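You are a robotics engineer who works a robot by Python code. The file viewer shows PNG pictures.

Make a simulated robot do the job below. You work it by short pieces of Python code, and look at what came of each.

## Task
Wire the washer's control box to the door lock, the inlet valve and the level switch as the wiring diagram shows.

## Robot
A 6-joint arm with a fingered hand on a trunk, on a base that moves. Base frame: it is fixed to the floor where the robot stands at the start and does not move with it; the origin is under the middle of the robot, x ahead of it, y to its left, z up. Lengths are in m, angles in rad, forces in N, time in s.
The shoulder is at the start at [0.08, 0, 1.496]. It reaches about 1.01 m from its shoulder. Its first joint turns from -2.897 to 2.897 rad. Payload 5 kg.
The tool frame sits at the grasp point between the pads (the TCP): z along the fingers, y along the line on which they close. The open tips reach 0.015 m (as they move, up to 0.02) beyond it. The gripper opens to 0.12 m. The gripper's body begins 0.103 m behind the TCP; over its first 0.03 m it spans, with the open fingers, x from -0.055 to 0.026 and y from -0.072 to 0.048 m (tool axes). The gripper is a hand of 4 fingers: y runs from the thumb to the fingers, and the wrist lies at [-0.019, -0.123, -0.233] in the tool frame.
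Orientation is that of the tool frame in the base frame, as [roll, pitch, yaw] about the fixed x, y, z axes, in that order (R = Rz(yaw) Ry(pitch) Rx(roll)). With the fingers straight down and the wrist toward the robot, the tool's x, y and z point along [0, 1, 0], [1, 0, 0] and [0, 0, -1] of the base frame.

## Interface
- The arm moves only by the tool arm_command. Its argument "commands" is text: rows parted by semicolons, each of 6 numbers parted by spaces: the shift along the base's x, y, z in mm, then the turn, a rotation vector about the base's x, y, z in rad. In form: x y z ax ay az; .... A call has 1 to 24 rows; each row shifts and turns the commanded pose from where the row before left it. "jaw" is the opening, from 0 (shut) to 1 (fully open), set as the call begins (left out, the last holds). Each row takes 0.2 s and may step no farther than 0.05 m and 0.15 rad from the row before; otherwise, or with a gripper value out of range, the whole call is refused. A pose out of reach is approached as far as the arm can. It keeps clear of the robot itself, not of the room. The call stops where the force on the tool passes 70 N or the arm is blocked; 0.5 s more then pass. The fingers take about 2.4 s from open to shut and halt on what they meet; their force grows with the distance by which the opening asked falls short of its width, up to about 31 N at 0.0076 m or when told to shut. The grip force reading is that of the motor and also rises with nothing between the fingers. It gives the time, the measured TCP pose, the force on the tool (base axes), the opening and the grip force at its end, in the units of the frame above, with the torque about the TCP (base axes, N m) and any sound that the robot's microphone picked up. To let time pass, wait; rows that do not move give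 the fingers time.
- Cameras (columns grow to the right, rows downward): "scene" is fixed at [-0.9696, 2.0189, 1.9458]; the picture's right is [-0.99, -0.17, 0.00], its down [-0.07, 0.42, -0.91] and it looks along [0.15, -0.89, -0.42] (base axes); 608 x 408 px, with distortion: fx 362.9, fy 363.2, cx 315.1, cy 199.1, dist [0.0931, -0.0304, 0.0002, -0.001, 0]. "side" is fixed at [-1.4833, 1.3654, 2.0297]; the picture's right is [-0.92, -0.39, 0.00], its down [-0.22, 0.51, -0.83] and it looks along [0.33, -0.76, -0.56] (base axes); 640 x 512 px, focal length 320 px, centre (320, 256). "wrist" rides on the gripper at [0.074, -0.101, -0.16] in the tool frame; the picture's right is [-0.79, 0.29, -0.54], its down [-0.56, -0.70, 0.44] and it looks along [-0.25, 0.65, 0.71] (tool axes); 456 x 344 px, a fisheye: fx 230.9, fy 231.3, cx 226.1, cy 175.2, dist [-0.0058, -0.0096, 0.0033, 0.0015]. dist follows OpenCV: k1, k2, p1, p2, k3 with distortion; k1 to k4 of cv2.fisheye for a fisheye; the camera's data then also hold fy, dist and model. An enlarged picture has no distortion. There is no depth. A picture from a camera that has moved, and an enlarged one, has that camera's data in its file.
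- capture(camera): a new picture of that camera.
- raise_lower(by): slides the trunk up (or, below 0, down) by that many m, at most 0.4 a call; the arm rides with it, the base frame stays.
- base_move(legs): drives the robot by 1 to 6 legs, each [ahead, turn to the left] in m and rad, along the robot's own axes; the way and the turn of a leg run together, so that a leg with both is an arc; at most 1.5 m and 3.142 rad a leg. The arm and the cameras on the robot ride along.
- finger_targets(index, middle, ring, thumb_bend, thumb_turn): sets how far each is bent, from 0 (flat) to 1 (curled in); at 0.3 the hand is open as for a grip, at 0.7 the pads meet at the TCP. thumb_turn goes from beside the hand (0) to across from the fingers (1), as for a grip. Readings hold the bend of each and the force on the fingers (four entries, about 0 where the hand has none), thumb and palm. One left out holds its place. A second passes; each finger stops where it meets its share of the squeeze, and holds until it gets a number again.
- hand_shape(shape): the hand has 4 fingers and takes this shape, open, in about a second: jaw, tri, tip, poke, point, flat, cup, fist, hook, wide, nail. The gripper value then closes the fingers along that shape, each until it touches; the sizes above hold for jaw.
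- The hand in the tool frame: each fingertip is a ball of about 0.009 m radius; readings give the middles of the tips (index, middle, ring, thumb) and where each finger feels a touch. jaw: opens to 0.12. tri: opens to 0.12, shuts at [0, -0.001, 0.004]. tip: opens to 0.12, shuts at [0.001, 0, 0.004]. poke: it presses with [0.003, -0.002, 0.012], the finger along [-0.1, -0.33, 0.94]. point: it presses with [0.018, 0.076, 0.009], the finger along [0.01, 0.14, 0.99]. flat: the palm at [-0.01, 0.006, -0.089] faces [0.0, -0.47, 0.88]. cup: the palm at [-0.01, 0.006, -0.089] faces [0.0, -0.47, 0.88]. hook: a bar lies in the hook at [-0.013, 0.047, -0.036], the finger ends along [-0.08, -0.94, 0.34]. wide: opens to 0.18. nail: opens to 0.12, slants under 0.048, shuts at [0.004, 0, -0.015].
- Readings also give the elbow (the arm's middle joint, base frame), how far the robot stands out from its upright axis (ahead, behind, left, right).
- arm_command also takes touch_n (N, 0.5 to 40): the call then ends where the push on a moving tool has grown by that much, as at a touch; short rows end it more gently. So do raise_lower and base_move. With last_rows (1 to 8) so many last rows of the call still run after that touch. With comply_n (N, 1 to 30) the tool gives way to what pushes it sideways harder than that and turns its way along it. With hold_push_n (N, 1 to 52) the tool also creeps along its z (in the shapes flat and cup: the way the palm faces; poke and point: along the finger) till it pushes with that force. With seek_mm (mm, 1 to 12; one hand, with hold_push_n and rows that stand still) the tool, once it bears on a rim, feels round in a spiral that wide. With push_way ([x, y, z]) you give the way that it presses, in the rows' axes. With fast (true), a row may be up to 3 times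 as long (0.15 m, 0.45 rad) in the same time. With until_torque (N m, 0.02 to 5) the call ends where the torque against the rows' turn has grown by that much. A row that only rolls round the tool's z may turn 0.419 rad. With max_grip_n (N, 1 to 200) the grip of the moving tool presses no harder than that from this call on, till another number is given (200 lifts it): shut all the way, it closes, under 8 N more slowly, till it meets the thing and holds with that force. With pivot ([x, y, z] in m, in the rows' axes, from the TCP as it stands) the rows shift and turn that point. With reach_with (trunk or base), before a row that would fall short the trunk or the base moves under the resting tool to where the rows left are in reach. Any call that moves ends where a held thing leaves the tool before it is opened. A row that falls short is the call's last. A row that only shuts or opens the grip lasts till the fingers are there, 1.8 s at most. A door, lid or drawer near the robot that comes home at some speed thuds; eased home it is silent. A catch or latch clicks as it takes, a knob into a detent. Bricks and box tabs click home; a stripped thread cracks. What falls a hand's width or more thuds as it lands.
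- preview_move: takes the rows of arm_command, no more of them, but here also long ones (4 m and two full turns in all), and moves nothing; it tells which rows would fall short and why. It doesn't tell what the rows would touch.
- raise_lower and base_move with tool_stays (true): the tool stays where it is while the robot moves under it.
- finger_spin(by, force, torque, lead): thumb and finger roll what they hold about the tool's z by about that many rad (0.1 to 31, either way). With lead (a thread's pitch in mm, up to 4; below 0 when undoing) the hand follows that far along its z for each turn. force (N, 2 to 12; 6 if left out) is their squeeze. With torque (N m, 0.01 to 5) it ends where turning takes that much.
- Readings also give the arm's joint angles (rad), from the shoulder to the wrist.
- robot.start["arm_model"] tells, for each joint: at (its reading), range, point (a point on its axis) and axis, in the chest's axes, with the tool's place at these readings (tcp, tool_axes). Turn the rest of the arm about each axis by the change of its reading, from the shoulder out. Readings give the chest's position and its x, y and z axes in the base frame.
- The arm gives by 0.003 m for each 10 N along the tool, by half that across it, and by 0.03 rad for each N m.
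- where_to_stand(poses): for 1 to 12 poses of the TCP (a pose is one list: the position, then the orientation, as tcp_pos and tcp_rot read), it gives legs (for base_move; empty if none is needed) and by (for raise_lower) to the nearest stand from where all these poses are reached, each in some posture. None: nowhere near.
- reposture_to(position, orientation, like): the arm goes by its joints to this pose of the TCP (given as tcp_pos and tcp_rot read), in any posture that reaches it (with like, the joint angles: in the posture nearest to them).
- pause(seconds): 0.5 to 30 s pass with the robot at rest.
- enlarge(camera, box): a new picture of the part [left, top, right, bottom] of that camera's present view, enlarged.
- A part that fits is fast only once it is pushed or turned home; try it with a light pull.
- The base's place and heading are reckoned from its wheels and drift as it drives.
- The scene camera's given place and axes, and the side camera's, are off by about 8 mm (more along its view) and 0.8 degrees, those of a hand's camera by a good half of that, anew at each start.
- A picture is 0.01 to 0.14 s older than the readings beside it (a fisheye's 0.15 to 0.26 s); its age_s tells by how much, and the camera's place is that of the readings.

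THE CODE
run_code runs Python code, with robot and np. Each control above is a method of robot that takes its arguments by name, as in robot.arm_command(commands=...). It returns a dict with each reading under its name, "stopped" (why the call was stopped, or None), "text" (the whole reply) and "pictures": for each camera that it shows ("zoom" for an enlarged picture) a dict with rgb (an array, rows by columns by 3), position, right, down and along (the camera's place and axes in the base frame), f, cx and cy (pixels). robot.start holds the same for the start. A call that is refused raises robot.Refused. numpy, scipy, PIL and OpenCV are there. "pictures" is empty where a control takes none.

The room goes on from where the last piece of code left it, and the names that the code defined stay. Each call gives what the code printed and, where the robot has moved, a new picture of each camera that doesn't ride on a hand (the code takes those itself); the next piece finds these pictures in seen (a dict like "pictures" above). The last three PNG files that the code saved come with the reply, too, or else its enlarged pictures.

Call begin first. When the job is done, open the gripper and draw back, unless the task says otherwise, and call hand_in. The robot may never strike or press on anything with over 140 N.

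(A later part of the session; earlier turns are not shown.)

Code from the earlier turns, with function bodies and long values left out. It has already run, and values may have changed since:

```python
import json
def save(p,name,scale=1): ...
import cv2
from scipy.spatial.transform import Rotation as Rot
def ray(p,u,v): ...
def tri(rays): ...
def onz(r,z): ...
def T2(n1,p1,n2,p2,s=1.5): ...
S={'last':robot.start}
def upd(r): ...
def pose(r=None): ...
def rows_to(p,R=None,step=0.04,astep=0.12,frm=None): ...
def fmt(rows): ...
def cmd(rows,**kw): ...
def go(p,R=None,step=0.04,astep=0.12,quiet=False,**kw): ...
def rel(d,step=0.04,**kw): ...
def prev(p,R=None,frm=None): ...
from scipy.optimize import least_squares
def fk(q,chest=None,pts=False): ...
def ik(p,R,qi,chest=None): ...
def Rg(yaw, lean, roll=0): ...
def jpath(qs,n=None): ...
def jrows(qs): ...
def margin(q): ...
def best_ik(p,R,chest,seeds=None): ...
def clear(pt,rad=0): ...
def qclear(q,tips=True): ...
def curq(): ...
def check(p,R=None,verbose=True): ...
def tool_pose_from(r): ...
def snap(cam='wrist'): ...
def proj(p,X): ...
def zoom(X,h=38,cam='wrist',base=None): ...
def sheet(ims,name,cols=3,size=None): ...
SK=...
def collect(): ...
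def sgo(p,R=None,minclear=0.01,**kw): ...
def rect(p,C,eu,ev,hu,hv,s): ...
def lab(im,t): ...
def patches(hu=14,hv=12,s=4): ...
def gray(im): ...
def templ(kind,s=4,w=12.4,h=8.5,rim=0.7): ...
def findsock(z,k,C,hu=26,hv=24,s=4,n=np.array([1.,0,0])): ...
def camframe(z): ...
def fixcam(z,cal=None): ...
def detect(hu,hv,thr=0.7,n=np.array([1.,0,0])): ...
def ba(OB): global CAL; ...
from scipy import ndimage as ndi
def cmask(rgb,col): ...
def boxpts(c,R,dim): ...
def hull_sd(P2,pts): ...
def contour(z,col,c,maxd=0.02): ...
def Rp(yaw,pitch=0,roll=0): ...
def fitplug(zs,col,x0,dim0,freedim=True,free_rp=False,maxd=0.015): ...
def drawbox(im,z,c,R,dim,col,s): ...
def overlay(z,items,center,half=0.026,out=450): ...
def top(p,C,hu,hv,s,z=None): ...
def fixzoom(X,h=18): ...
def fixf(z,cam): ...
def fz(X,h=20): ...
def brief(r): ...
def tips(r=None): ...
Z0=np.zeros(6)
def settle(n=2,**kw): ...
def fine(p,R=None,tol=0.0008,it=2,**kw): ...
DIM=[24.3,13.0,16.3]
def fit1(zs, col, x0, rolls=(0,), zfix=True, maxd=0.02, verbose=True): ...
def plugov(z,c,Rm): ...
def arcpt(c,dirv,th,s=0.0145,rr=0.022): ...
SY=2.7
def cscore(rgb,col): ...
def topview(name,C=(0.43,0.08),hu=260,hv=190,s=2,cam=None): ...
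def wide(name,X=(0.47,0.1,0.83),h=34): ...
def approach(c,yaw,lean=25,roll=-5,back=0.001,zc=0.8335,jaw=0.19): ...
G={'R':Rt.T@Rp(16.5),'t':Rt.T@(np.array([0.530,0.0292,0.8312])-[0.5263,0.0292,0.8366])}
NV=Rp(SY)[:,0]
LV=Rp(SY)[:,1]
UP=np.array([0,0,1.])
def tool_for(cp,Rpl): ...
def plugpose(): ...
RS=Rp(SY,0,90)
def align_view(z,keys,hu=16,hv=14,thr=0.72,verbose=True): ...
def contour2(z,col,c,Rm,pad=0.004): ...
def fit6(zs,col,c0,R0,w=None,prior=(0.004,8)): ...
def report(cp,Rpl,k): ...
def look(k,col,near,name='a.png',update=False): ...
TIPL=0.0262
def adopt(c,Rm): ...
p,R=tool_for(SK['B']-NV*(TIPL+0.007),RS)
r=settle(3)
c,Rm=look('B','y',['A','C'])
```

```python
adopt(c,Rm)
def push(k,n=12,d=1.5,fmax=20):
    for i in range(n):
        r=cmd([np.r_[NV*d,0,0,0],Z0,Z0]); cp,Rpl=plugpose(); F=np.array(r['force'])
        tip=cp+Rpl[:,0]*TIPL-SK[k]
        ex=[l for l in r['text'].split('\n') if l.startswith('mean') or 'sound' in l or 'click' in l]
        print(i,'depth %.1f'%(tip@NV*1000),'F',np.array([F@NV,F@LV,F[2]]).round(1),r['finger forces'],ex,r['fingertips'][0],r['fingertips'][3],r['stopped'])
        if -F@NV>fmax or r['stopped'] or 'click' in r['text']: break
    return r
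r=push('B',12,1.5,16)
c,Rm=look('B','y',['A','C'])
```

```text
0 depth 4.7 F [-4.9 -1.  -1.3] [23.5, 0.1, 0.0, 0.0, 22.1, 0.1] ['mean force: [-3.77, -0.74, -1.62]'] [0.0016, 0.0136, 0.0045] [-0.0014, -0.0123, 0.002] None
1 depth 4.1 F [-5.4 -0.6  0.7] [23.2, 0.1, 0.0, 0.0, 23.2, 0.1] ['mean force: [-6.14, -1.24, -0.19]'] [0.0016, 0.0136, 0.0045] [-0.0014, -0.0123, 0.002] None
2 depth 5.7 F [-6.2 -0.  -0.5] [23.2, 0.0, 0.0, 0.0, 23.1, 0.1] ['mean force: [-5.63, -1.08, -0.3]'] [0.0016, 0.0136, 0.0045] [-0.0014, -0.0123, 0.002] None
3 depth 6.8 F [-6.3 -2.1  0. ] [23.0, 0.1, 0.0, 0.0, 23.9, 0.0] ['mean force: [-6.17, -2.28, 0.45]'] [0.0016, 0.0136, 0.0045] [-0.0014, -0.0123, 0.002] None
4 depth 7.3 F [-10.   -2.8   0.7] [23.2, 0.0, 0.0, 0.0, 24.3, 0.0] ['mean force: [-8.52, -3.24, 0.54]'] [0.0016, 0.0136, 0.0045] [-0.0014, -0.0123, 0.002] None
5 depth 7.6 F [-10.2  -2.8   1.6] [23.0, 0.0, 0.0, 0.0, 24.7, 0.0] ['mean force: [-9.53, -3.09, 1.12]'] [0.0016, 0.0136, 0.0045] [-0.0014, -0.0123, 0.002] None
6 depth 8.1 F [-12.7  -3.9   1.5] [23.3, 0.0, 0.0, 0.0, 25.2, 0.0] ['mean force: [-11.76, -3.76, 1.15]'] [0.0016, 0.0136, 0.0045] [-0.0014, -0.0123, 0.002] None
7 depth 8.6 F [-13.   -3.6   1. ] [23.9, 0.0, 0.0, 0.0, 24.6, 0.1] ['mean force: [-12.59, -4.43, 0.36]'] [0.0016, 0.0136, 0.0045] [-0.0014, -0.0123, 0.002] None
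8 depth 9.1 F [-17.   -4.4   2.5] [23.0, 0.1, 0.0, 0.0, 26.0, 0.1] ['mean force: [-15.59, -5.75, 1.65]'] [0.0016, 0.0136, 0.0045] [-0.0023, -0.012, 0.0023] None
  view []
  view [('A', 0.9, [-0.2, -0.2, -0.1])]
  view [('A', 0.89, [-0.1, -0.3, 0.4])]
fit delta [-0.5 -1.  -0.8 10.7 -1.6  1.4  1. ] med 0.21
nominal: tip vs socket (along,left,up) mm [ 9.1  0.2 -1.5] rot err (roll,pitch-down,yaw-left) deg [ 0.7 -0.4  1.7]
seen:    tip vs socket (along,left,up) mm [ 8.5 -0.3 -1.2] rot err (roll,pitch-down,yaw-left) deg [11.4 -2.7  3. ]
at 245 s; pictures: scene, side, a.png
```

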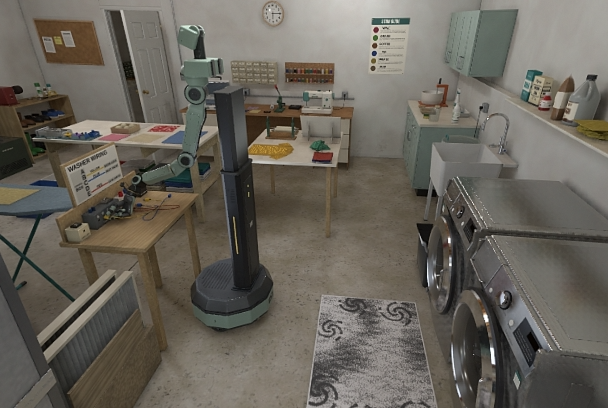

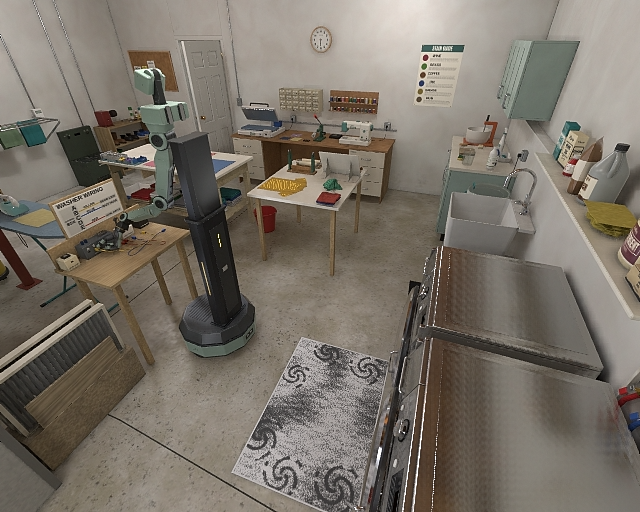

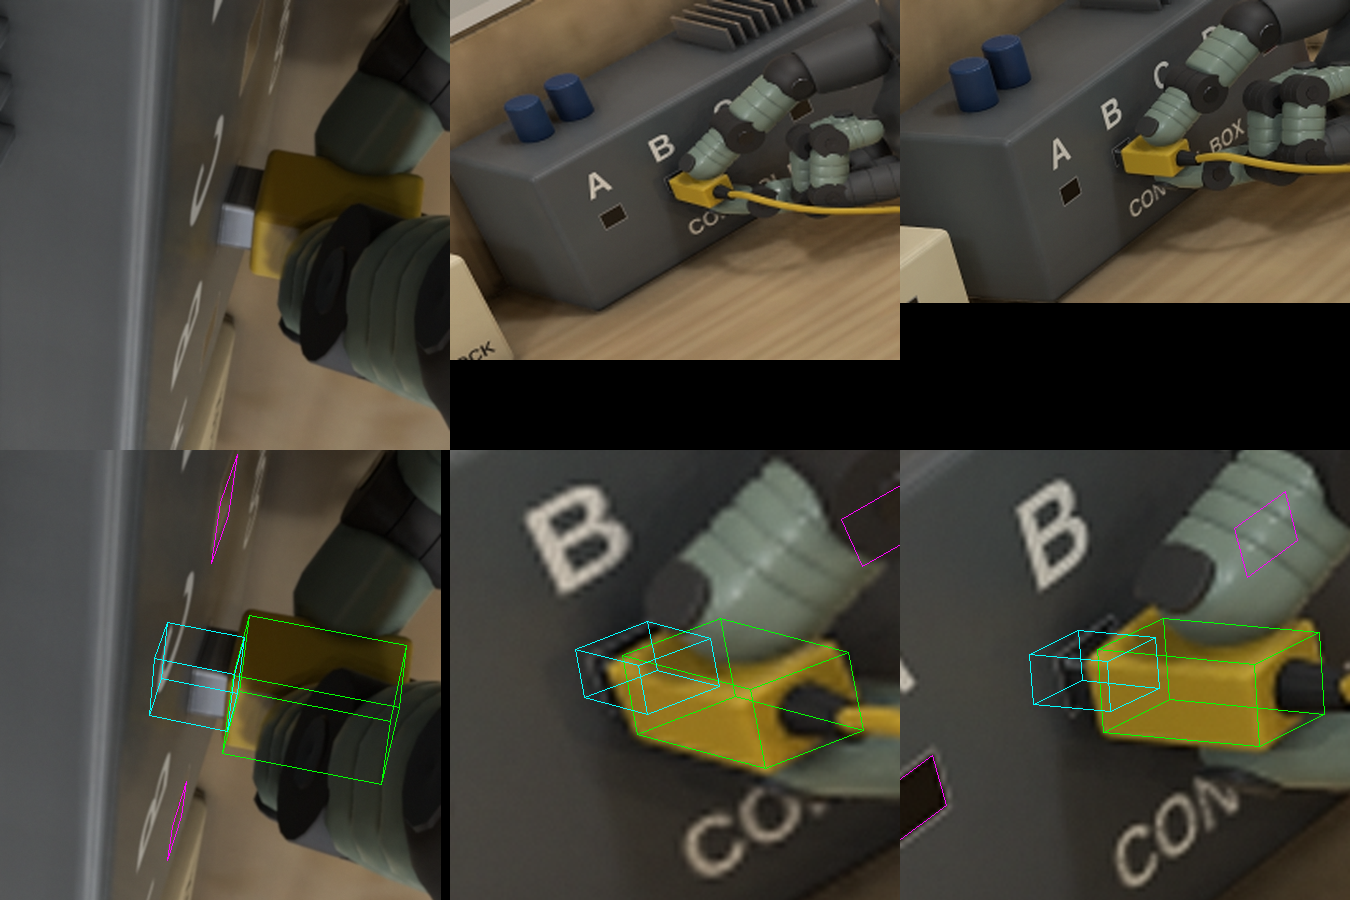

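```python
import re
def meanF(r):
    m=re.search(r'mean force: (\[[^\]]*\])',r['text']); return np.array(json.loads(m.group(1))) if m else np.array(r['force'])
def push(k,n=12,d=1.2,fmax=20,gl=0.4,gz=0.25,stop_depth=None):
    F=meanF(S['last'])
    for i in range(n):
        fa=-F@NV; dd=d if fa<fmax else 0
        step=NV*dd+LV*np.clip(gl*(F@LV),-1.5,1.5)+UP*np.clip(gz*F[2],-1,1)
        r=cmd([np.r_[step,0,0,0],Z0,Z0,Z0]); cp,Rpl=plugpose(); F=meanF(r)
        tip=cp+Rpl[:,0]*TIPL-SK[k]
        ex=[l for l in r['text'].split('\n') if 'sound' in l or 'click' in l or 'heard' in l]
        print(i,'depth %.1f'%(tip@NV*1000),'F',np.array([F@NV,F@LV,F[2]]).round(1),'T',r['ft_torque'],r['finger forces'],ex,r['stopped'] or '')
        if r['stopped'] or ex or (stop_depth and tip@NV*1000>stop_depth): break
    return r
r=push('B',8,1.0,19)
c,Rm=look('B','y',['A','C'])
```

```text
0 depth 10.1 F [-15.3  -2.5   1.2] T [0.07, 0.07, 0.11] [23.4, 0.1, 0.0, 0.0, 25.1, 0.0] [] 
1 depth 10.4 F [-16.6  -0.6   0.9] T [0.05, 0.06, 0.15] [23.8, 0.0, 0.0, 0.1, 25.1, 0.0] [] 
2 depth 12.6 F [-17.1  -0.9   0.6] T [0.1, 0.14, 0.09] [23.1, 0.0, 0.0, 0.0, 24.3, 0.1] [] 
3 depth 12.9 F [-16.2  -0.8   0.3] T [0.09, 0.12, 0.07] [23.1, 0.1, 0.1, 0.1, 24.7, 0.1] [] 
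4 depth 13.0 F [-16.9  -0.    0.8] T [0.06, 0.1, 0.09] [23.0, 0.0, 0.0, 0.0, 24.8, 0.0] [] 
5 depth 13.5 F [-17.3   1.1   0.9] T [0.08, 0.16, 0.06] [22.6, 0.0, 0.0, 0.0, 24.6, 0.0] [] 
6 depth 13.9 F [-17.3  -0.2  -0.4] T [0.1, 0.17, 0.11] [23.2, 0.1, 0.1, 0.1, 24.0, 0.0] [] 
7 depth 16.6 F [-18.8  -2.2   1. ] T [0.08, 0.17, 0.09] [22.6, 0.1, 0.0, 0.0, 25.5, 0.0] [] 
  view []
  view [('A', 0.9, [-0.2, -0.2, -0.1])]
  view [('A', 0.89, [-0.1, -0.3, 0.4])]
fit delta [-7.7  0.9 -0.5  7.1 -0.3 -1.8  0.9] med 0.29
nominal: tip vs socket (along,left,up) mm [16.6 -1.9 -1.2] rot err (roll,pitch-down,yaw-left) deg [ 0.7 -0.   1.8]
seen:    tip vs socket (along,left,up) mm [ 8.9 -1.5 -1.3] rot err (roll,pitch-down,yaw-left) deg [ 7.8 -0.8 -0. ]
at 252 s; pictures: scene, side, a.png
```

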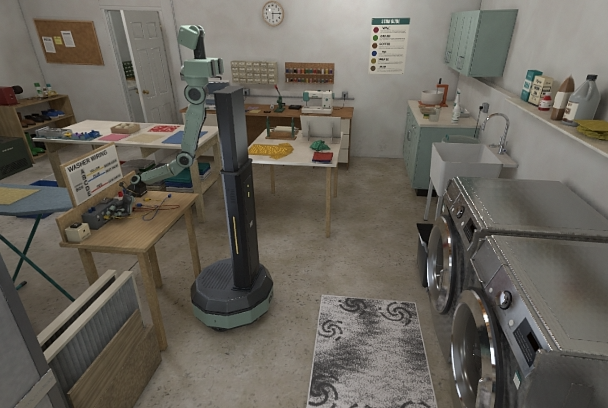

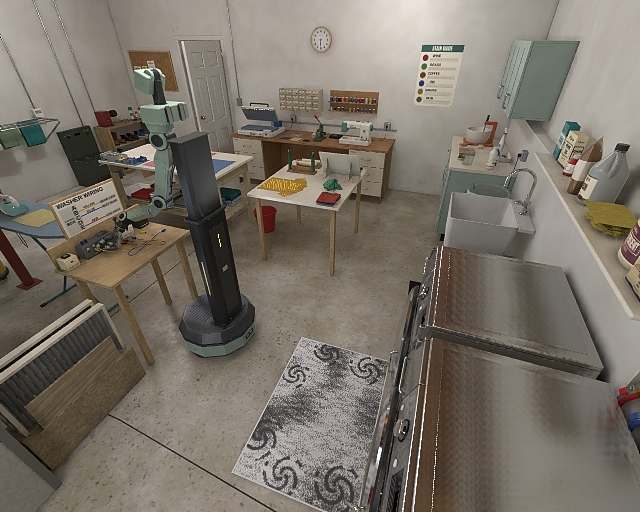

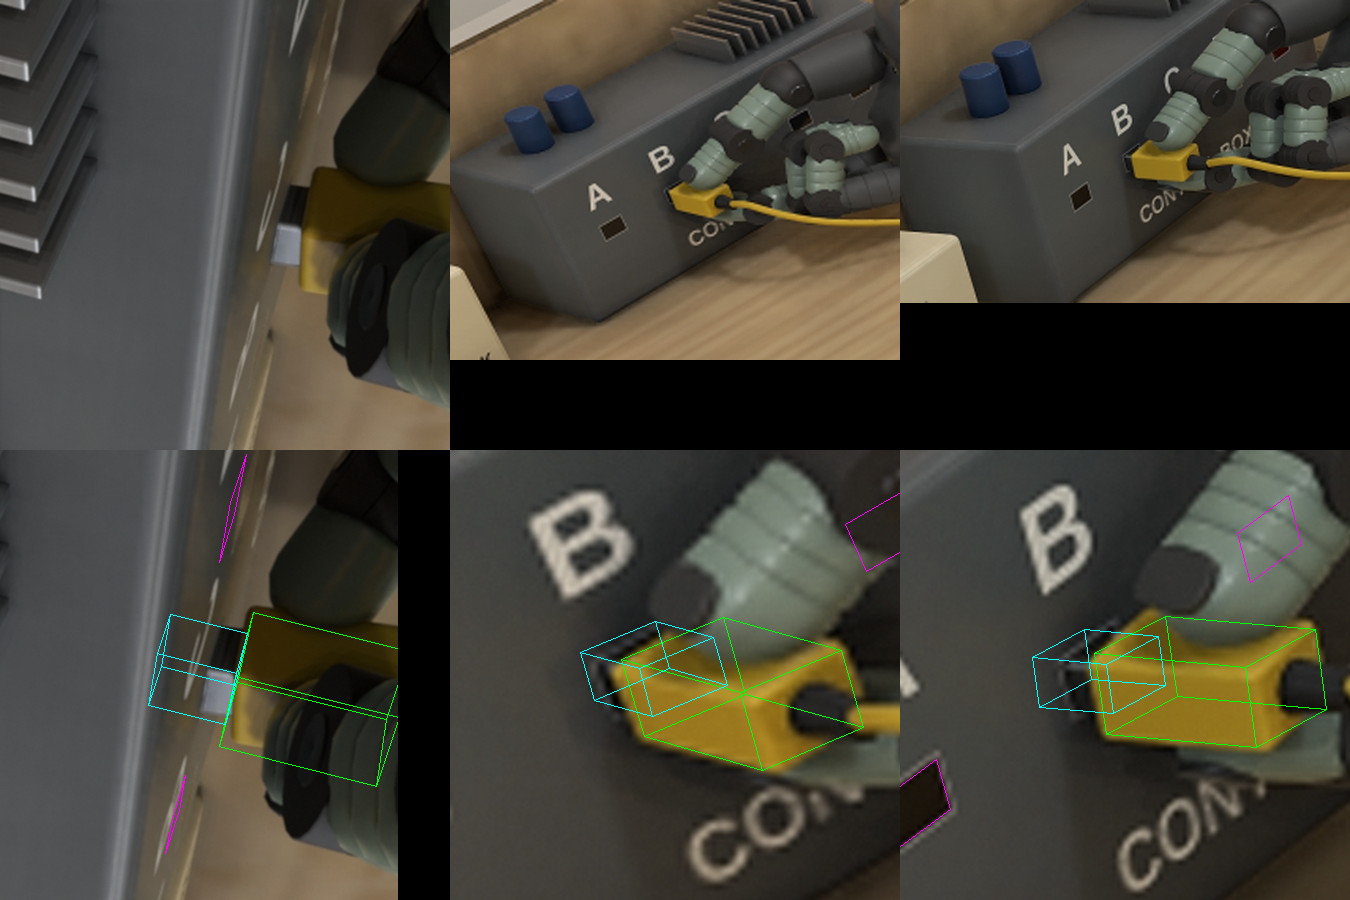

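```python
def unload(n=12,tol=1.0):
    F=meanF(S['last'])
    for i in range(n):
        if np.abs(F).max()<tol: break
        step=NV*np.clip(0.45*(F@NV),-3,3)+LV*np.clip(0.35*(F@LV),-1.5,1.5)+UP*np.clip(0.25*F[2],-1,1)
        r=cmd([np.r_[step,0,0,0],Z0,Z0,Z0]); F=meanF(r)
        print(' unload',np.array([F@NV,F@LV,F[2]]).round(1),r['ft_torque'],np.array(r['tcp_pos']))
unload()
WOFF={'d':np.array([0,-0.0012,-0.0021])}
def look(k,col,near,name='a.png',guess=None):
    cp,Rpl=guess or plugpose()
    zw=fixcam(zoom(cp+NV*0.012,38)); fs=fz(cp+NV*0.012,13)
    zs=[align_view(z,near) for z in [zw]+fs]
    if zs[0]['nal']: WOFF['d']=zw['position']-zs[0]['position']
    else: zs[0]['position']=zw['position']-WOFF['d']
    c,Rm,x,med=fit6(zs,col,cp,Rpl,[1,0.7,0.7]); print('fit delta',x.round(1),'med',round(med,2))
    print('nominal:',end=' '); report(cp,Rpl,k); print('seen:   ',end=' '); report(c,Rm,k)
    ims=[]
    for z in zs:
        ims.append(overlay(z,[(c,Rm,np.array(DIM)/1000,(0,255,0)),(c+Rm@[0.0182,0,0],Rm,[.012,.008,.012],(0,255,255))]+[(SK[j],Rp(SY),[0,.0124,.0085],(255,0,255)) for j in set(near+[k])],c+NV*0.014,half=0.034))
    sheet(zs+ims,name,3,450); S['zs']=zs
    return c,Rm
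c,Rm=look('B','y',['A','C'],guess=(SK['B']-NV*(TIPL-0.0095),RS))
```

```text
unload [-14.2   0.2  -1.6] [0.09, 0.15, 0.04] [0.5881 0.3057 0.8713]
 unload [-9.1  1.  -2.2] [0.03, 0.15, 0.04] [0.5858 0.3058 0.871 ]
 unload [-4.9 -0.4 -1.5] [0.08, 0.08, 0.04] [0.5862 0.3057 0.8718]
 unload [-2.5 -0.3 -2.1] [0.02, 0.08, 0.0] [0.586  0.3058 0.8719]
 unload [ 0.2  0.3 -1.1] [0.05, 0.09, 0.03] [0.5853 0.3064 0.8712]
 unload [ 1.5  0.3 -0.3] [0.07, 0.09, 0.01] [0.5853 0.3064 0.8712]
 unload [ 0.3 -0.5  0.7] [0.1, 0.15, 0.03] [0.5854 0.3064 0.871 ]
  view []
  view [('A', 0.9, [-0.2, -0.2, -0.1])]
  view [('A', 0.89, [-0.1, -0.3, 0.4])]
fit delta [ 0.1 -1.1 -0.9 -0.9 -1.9  5.6  0.6] med 0.13
nominal: tip vs socket (along,left,up) mm [ 9.5 -0.   0. ] rot err (roll,pitch-down,yaw-left) deg [0. 0. 0.]
seen:    tip vs socket (along,left,up) mm [ 9.4  1.5 -0.1] rot err (roll,pitch-down,yaw-left) deg [-1.  -1.8  5.6]
at 259 s; pictures: scene, side, a.png
```

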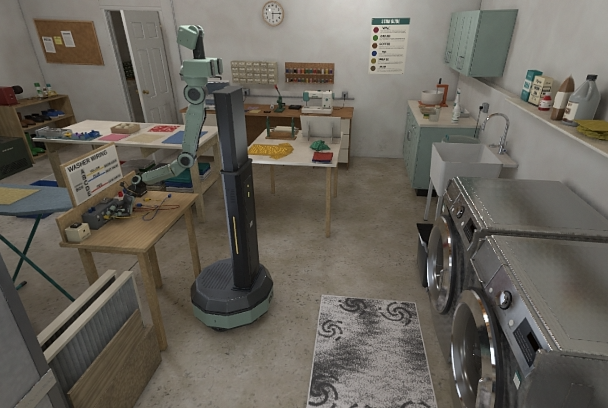

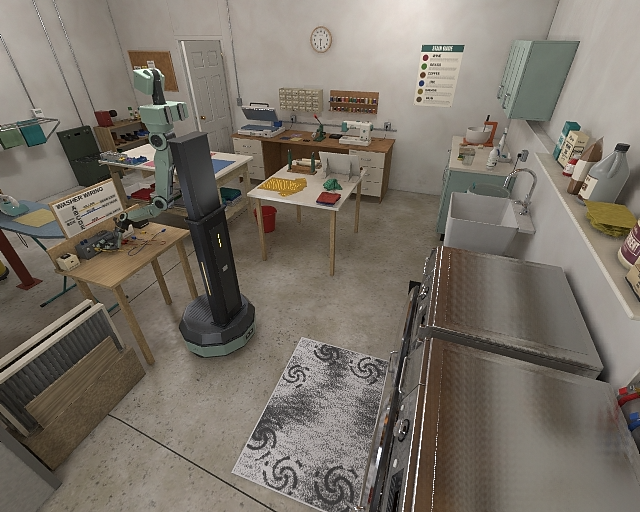

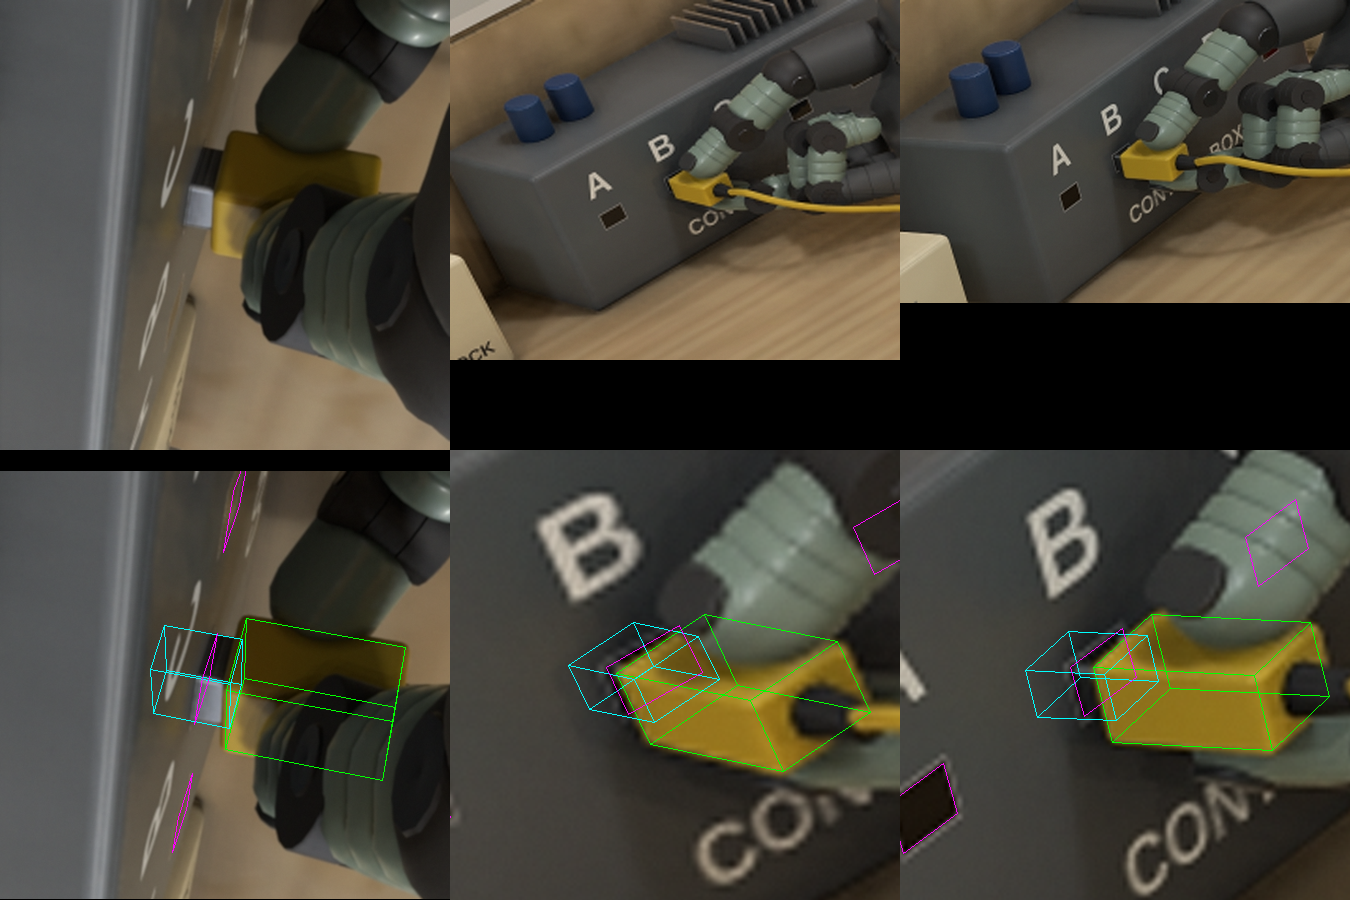

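```python
r=settle(4,jaw=0.15); brief(r); print(r['fingertips'])
c,Rm=look('B','y',['A','C'],guess=(SK['B']-NV*(TIPL-0.0095),RS))
t=tips()[[0,3]]-SK['B']; print(np.c_[t@NV,t@LV,t[:,2]]*1000)
```

```text
t 260.9 pos [0.5855 0.3065 0.8709] rot [-1.672  0.036 -0.413] F [0.4, -0.3, -0.3] T [-0.01, -0.01, -0.02] gap 0.0189 gf 0.2 ff [0.1, 0.0, 0.0, 0.0, 0.0, 0.0] stop None
   >> mean force: [-0.04, -0.11, -0.11]
[[0.0018, 0.0185, 0.0056], [-0.011, -0.0038, -0.0574], [-0.0337, -0.009, -0.0657], [0.0003, -0.0188, 0.0028]]
  view []
  view [('A', 0.9, [-0.2, -0.2, -0.1])]
  view [('A', 0.89, [-0.1, -0.3, 0.4])]
fit delta [  1.   -5.1  -3.4 -33.    0.2   0.9   0.1] med 0.62
nominal: tip vs socket (along,left,up) mm [ 9.5 -0.   0. ] rot err (roll,pitch-down,yaw-left) deg [0. 0. 0.]
seen:    tip vs socket (along,left,up) mm [10.3 -4.9 -4.2] rot err (roll,pitch-down,yaw-left) deg [-32.9   1.8   0.9]
[[-12.274   -9.0983 -19.2336]
 [-11.9748  -8.1497  18.1882]]
at 261 s; pictures: scene, side, a.png
```

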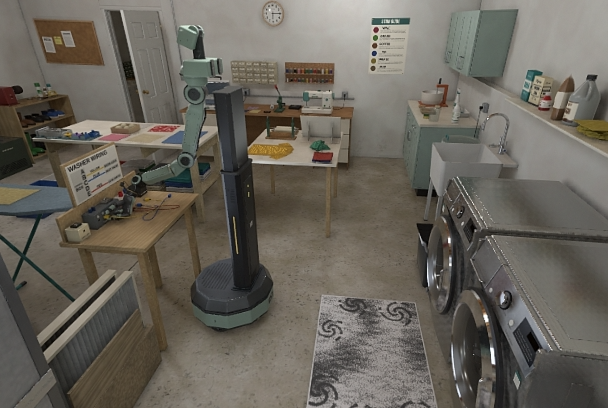

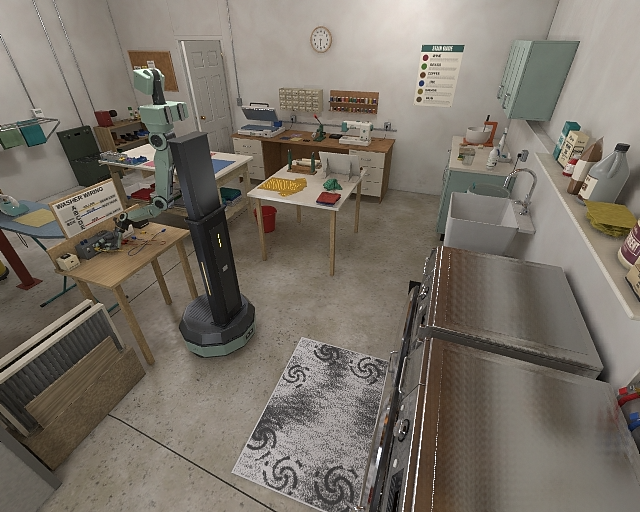

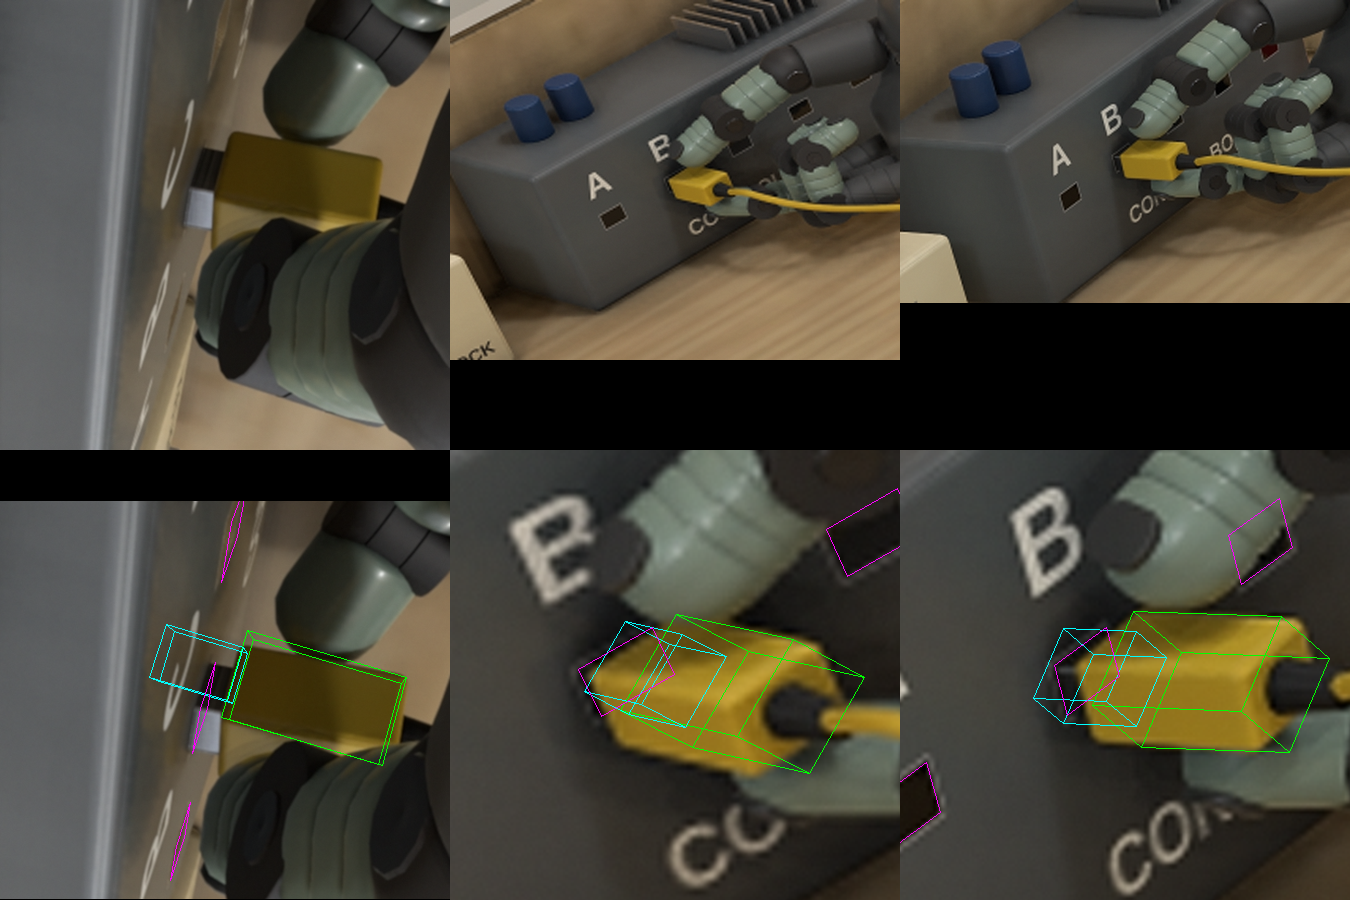

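```python
cmd([np.r_[-NV*2.75+LV*1.0,0,0,0]]*4+[Z0,Z0]); t=tips()[[0,3]]-SK['B']; print(np.c_[t@NV,t@LV,t[:,2]]*1000)
r=settle(4,jaw=0,max_grip_n=200); r=settle(3); brief(r); print(r['fingertips'])
unload()
def gapview(k):
    return zoom(SK[k]-NV*0.008,24)
ims=[gapview('B')]+fz(SK['B']-NV*0.015,8); sheet(ims,'a.png',3,456)
t=tips()[[0,3]]-SK['B']; print(np.c_[t@NV,t@LV,t[:,2]]*1000)
```

```text
[[-21.136   -5.2011 -19.1421]
 [-20.7712  -4.2017  18.2778]]
t 264.8 pos [0.5764 0.3096 0.8714] rot [-1.673  0.037 -0.414] F [1.2, 1.2, -0.9] T [0.04, 0.04, -0.01] gap 0.0077 gf 31.2 ff [29.0, 0.0, 0.1, 0.0, 28.5, 0.0] stop None
   >> mean force: [1.24, 1.05, -0.39] | touch: [[0.0023, 0.0081, 0.0046], -, -, [0.001, -0.0064, 0.0044]]
[[0.0024, 0.0127, 0.0053], [-0.0104, -0.0028, -0.0692], [-0.0335, -0.0051, -0.0778], [0.0006, -0.0125, 0.0033]]
 unload [0.3 0.3 0. ] [0.0, 0.02, 0.0] [0.5765 0.3096 0.8712]
[[-20.2811  -5.6885 -13.1643]
 [-20.796   -4.7833  12.1576]]
at 266 s; pictures: scene, side, a.png
```

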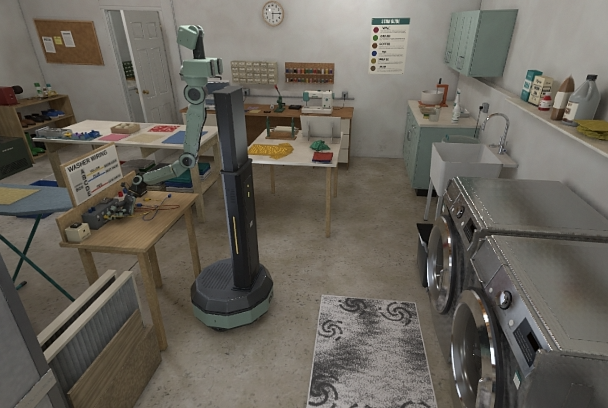

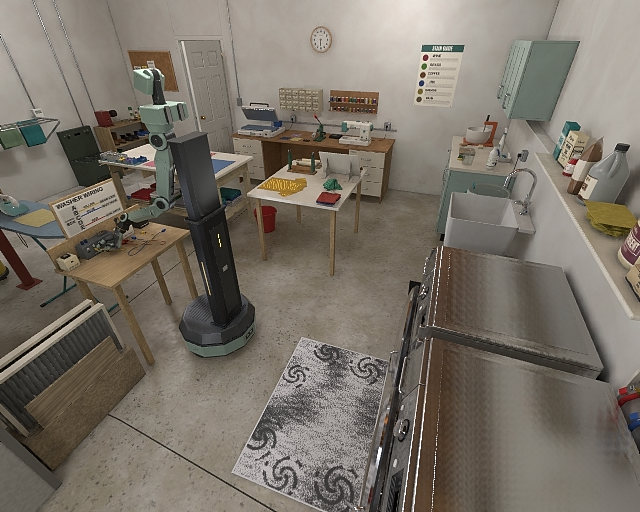

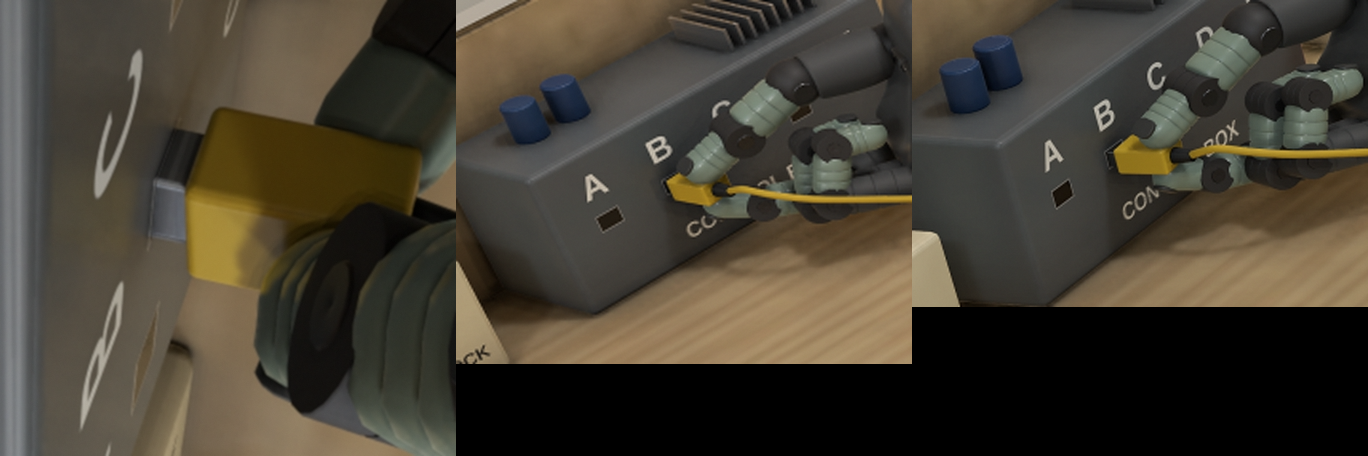

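```python
def push(k,n=12,d=1.5,fmax=20,gl=0.45,gz=0.25,pics=None):
    F=meanF(S['last']); p0=pose()[0]
    for i in range(n):
        fa=-F@NV
        if fa>fmax: break
        step=NV*d+LV*np.clip(gl*(F@LV)-0.2*d,-1.5,1.5)+UP*np.clip(gz*F[2],-1,1)
        r=cmd([np.r_[step,0,0,0],Z0,Z0]); F=meanF(r); dp=(pose()[0]-p0)*1000
        ex=[l for l in r['text'].split('\n') if 'sound' in l or 'click' in l or 'heard' in l]
        print(i,'moved',np.array([dp@NV,dp@LV,dp[2]]).round(1),'F',np.array([F@NV,F@LV,F[2]]).round(1),'T',r['ft_torque'],ex,r['stopped'] or '')
        if pics is not None: pics.append(lab(gapview(k)['rgb'].copy(),'%d %.1f N'%(i,-F@NV)))
        if r['stopped'] or ex: break
    return r
pics=[]; r=push('B',12,2.0,19,pics=pics); sheet(pics,'a.png',4,340)
```

```text
0 moved [ 0.5  0.2 -0.6] F [-3.8 -0.6  0.3] T [0.0, 0.03, 0.01] [] 
1 moved [ 0.7 -0.1 -0.4] F [-5.4  1.   0.2] T [0.06, 0.04, 0.02] [] 
2 moved [ 1.2 -0.3 -0.9] F [-8.7  1.1  1.7] T [0.08, 0.04, -0.01] [] 
3 moved [ 0.7  1.1 -2.1] F [-10.3   0.9   1.6] T [0.08, 0.05, -0.03] [] 
4 moved [ 1.1  1.1 -2. ] F [-12.9   1.    1.1] T [0.07, 0.09, 0.02] [] 
5 moved [ 2.1  0.5 -2.5] F [-16.7  -0.5   1.3] T [0.06, 0.13, 0.0] [] 
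6 moved [ 2.7 -0.1 -1.3] F [-17.6   1.2   0.1] T [0.12, 0.18, 0.02] [] 
7 moved [ 4.1 -1.8 -1.3] F [-18.5   1.1   2. ] T [0.12, 0.17, 0.01] [] 
8 moved [ 4.3 -0.8  0.6] F [-20.5   0.7   0.7] T [0.13, 0.18, 0.05] []
at 272 s; pictures: scene, side, a.png
```

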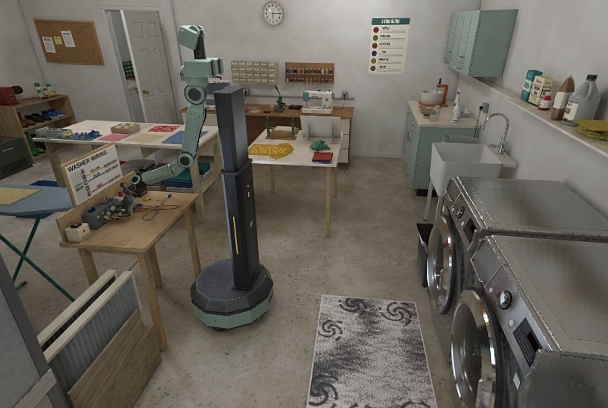

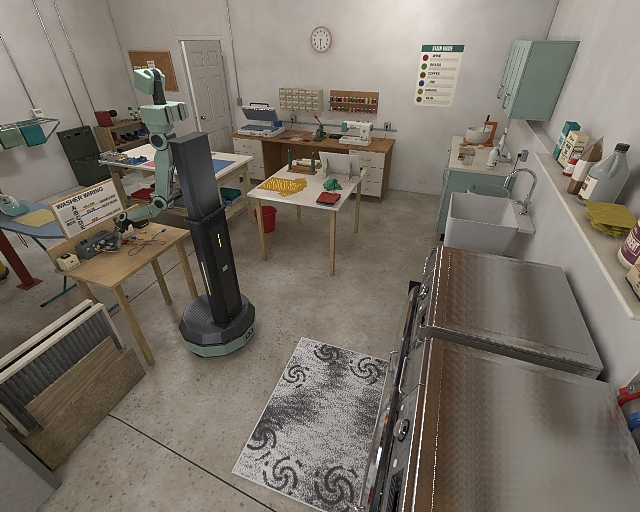

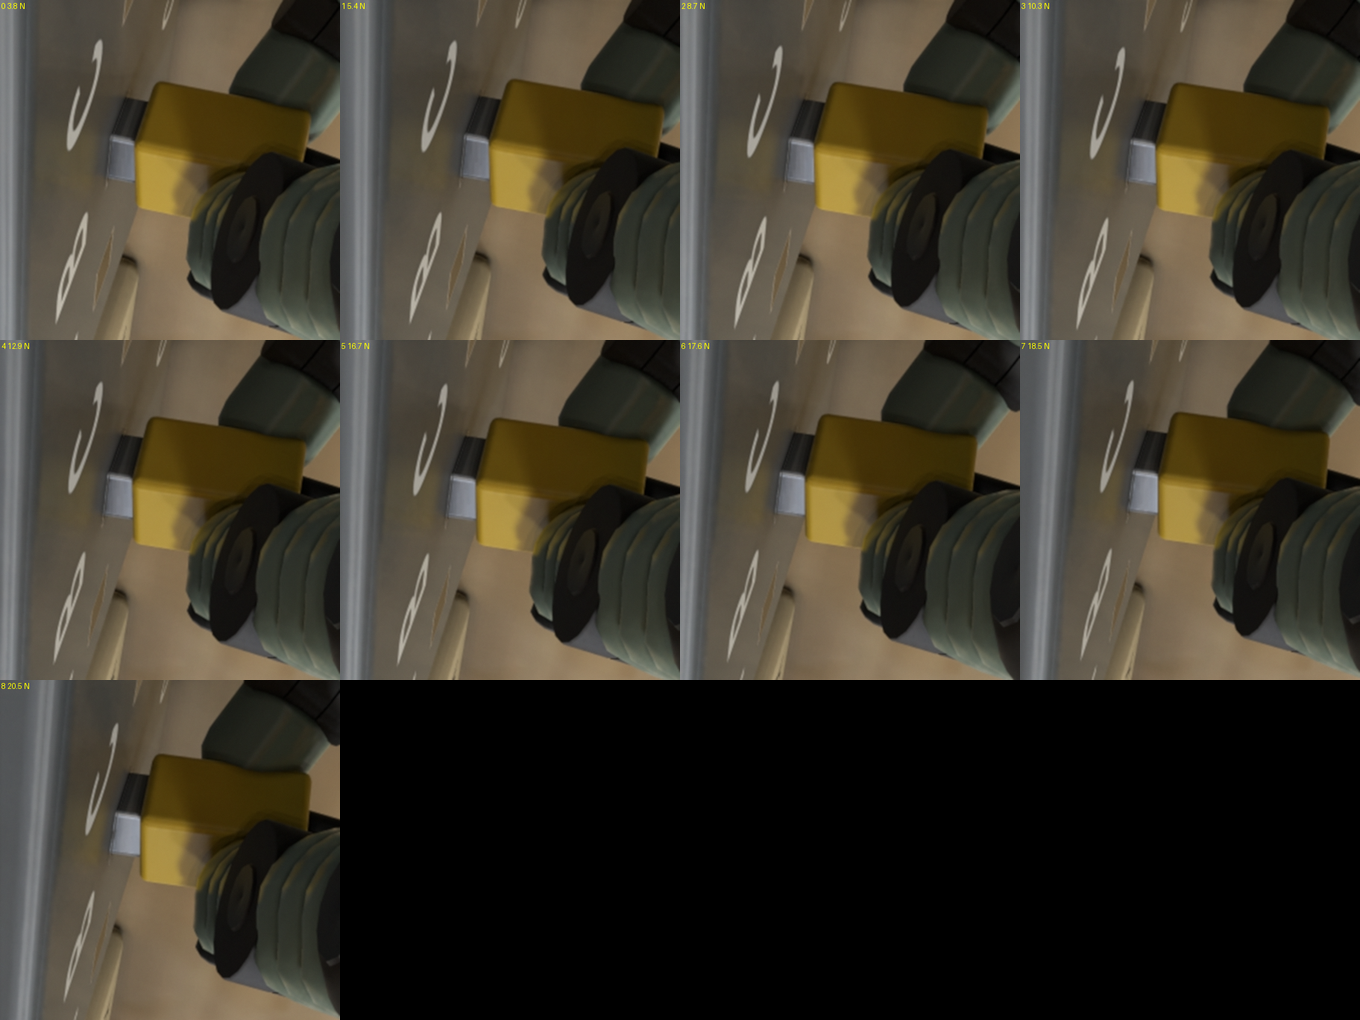

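```python
unload()
pics=[lab(gapview('B')['rgb'].copy(),'0')]; p0=pose()[0]
for i in range(6):
    r=cmd([np.r_[-NV*1.0,0,0,0],Z0,Z0,Z0]); F=meanF(r); dp=(pose()[0]-p0)*1000
    print(i,'moved',np.array([dp@NV,dp@LV,dp[2]]).round(1),'F',np.array([F@NV,F@LV,F[2]]).round(1),r['ft_torque'],r['fingertips'][0],r['fingertips'][3])
    pics.append(lab(gapview('B')['rgb'].copy(),'%d %.1f N'%(i,F@NV)))
    if F@NV>5 or dp@NV<-3: break
sheet(pics,'a.png',4,340)
```

```text
unload [-17.1   0.4  -0.5] [0.12, 0.17, 0.05] [0.5806 0.309  0.872 ]
 unload [-10.8  -0.3  -1.9] [0.09, 0.14, 0.07] [0.5803 0.3102 0.8712]
 unload [-6.8 -0.7 -1.2] [0.08, 0.15, -0.03] [0.5798 0.3103 0.8712]
 unload [-2.8  0.3 -3.4] [0.05, 0.11, -0.03] [0.5799 0.3091 0.8705]
 unload [-1.1  0.   0.1] [-0.04, 0.15, -0.02] [0.5793 0.3091 0.8713]
 unload [-1.8  1.5  0.2] [0.02, 0.11, -0.02] [0.5793 0.3089 0.8713]
 unload [0.2 0.5 0. ] [0.0, 0.16, -0.01] [0.5788 0.3092 0.8714]
0 moved [-1.  -0.1 -0.5] F [ 2.9 -0.2 -0.2] [0.03, 0.08, -0.02] [0.0023, 0.0143, 0.0053] [-0.003, -0.0113, 0.0017]
1 moved [-1.  -0.1 -0.6] F [2.9 0.1 0.1] [0.04, 0.08, 0.01] [0.0023, 0.0143, 0.0053] [-0.003, -0.0113, 0.0017]
2 moved [-1.5  0.1 -0.1] F [4.7 0.5 0.3] [0.03, 0.07, -0.04] [0.0023, 0.0143, 0.0053] [-0.0031, -0.012, 0.0027]
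3 moved [-4.4  0.6  1.8] F [ 3.6 -0.3  0.1] [-0.01, 0.03, -0.01] [0.0023, 0.0143, 0.0053] [-0.0031, -0.012, 0.0027]
at 283 s; pictures: scene, side, a.png
```

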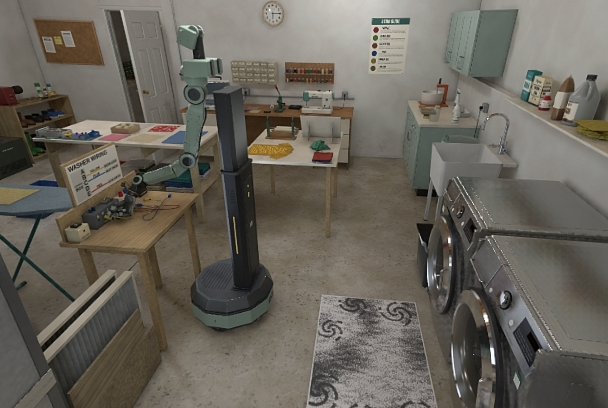

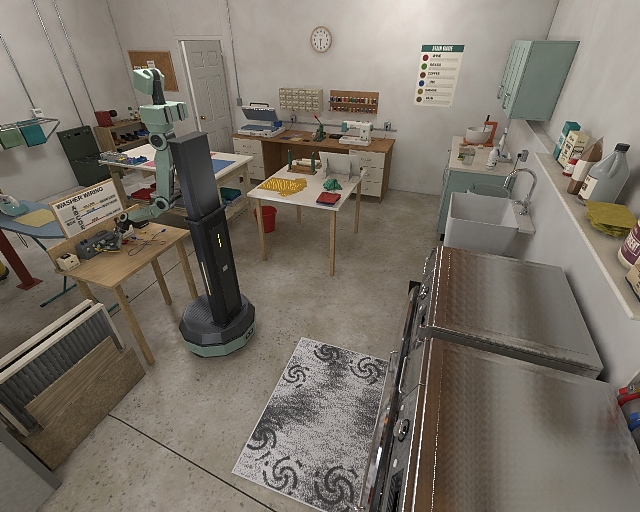

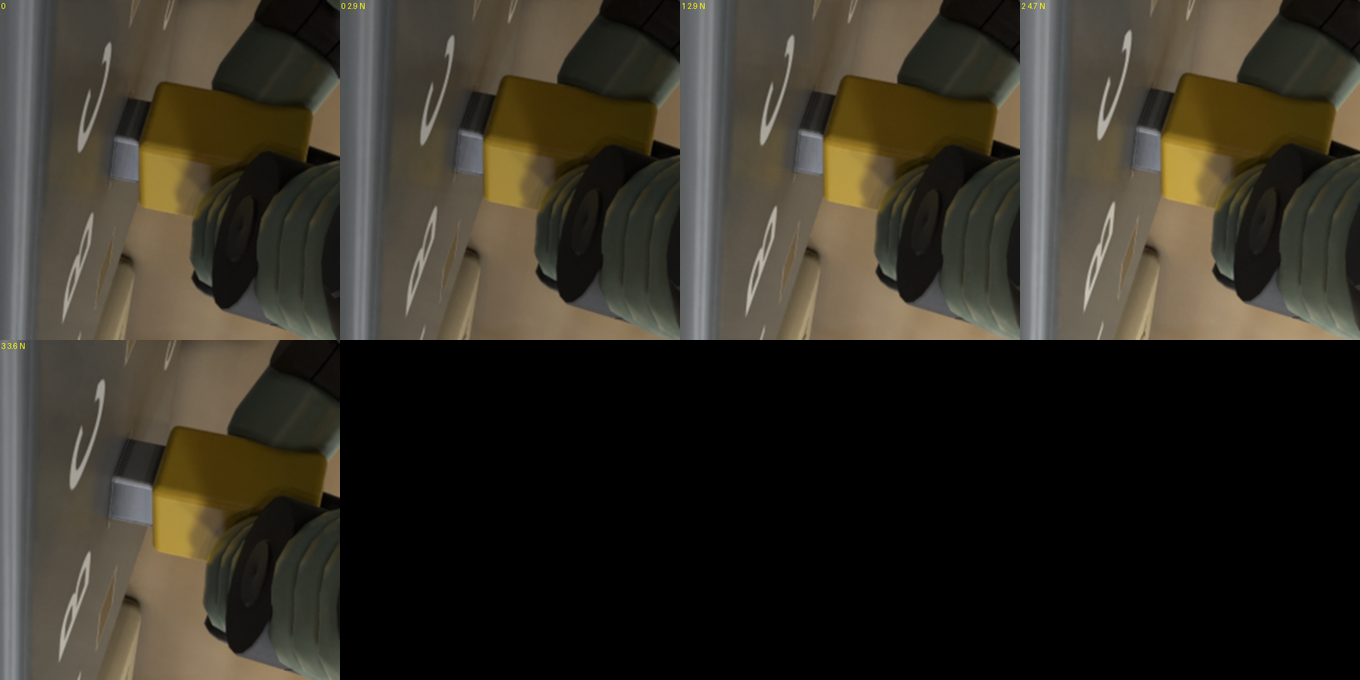

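```python
pics=[]; r=push('B',12,1.6,13,pics=pics); sheet(pics,'a.png',4,340); print(r['fingertips'])
```

```text
0 moved [0.  0.  0.2] F [ 2.3 -0.3  0.1] T [-0.04, 0.05, -0.04] [] 
1 moved [ 1.6 -1.8 -0.4] F [-1.3 -0.3 -0.1] T [-0.06, 0.08, 0.0] [] 
2 moved [ 3.4 -2.1 -1.4] F [-4.5  0.1  0. ] T [0.0, 0.06, 0.02] [] 
3 moved [ 3.8 -2.5 -1.6] F [-5.9  0.3  0.3] T [0.01, 0.09, 0.02] [] 
4 moved [ 3.5 -2.  -1.3] F [-7.6  0.   0.2] T [0.06, 0.14, 0.03] [] 
5 moved [ 3.9 -2.  -1.6] F [-8.9 -0.1  0.3] T [0.07, 0.14, 0.03] [] 
6 moved [ 4.9 -2.8 -3.6] F [-11.5   0.1  -0.2] T [0.07, 0.13, 0.05] [] 
7 moved [ 5.1 -3.2 -3.4] F [-12.7   0.7   0.4] T [0.1, 0.14, 0.06] [] 
8 moved [ 5.3 -2.6 -3.5] F [-15.7  -0.2  -0.1] T [0.11, 0.15, 0.09] [] 
[[0.0023, 0.0143, 0.0053], [-0.0104, -0.0028, -0.0692], [-0.0335, -0.0051, -0.0778], [-0.0063, -0.0106, 0.0025]]
at 290 s; pictures: scene, side, a.png
```

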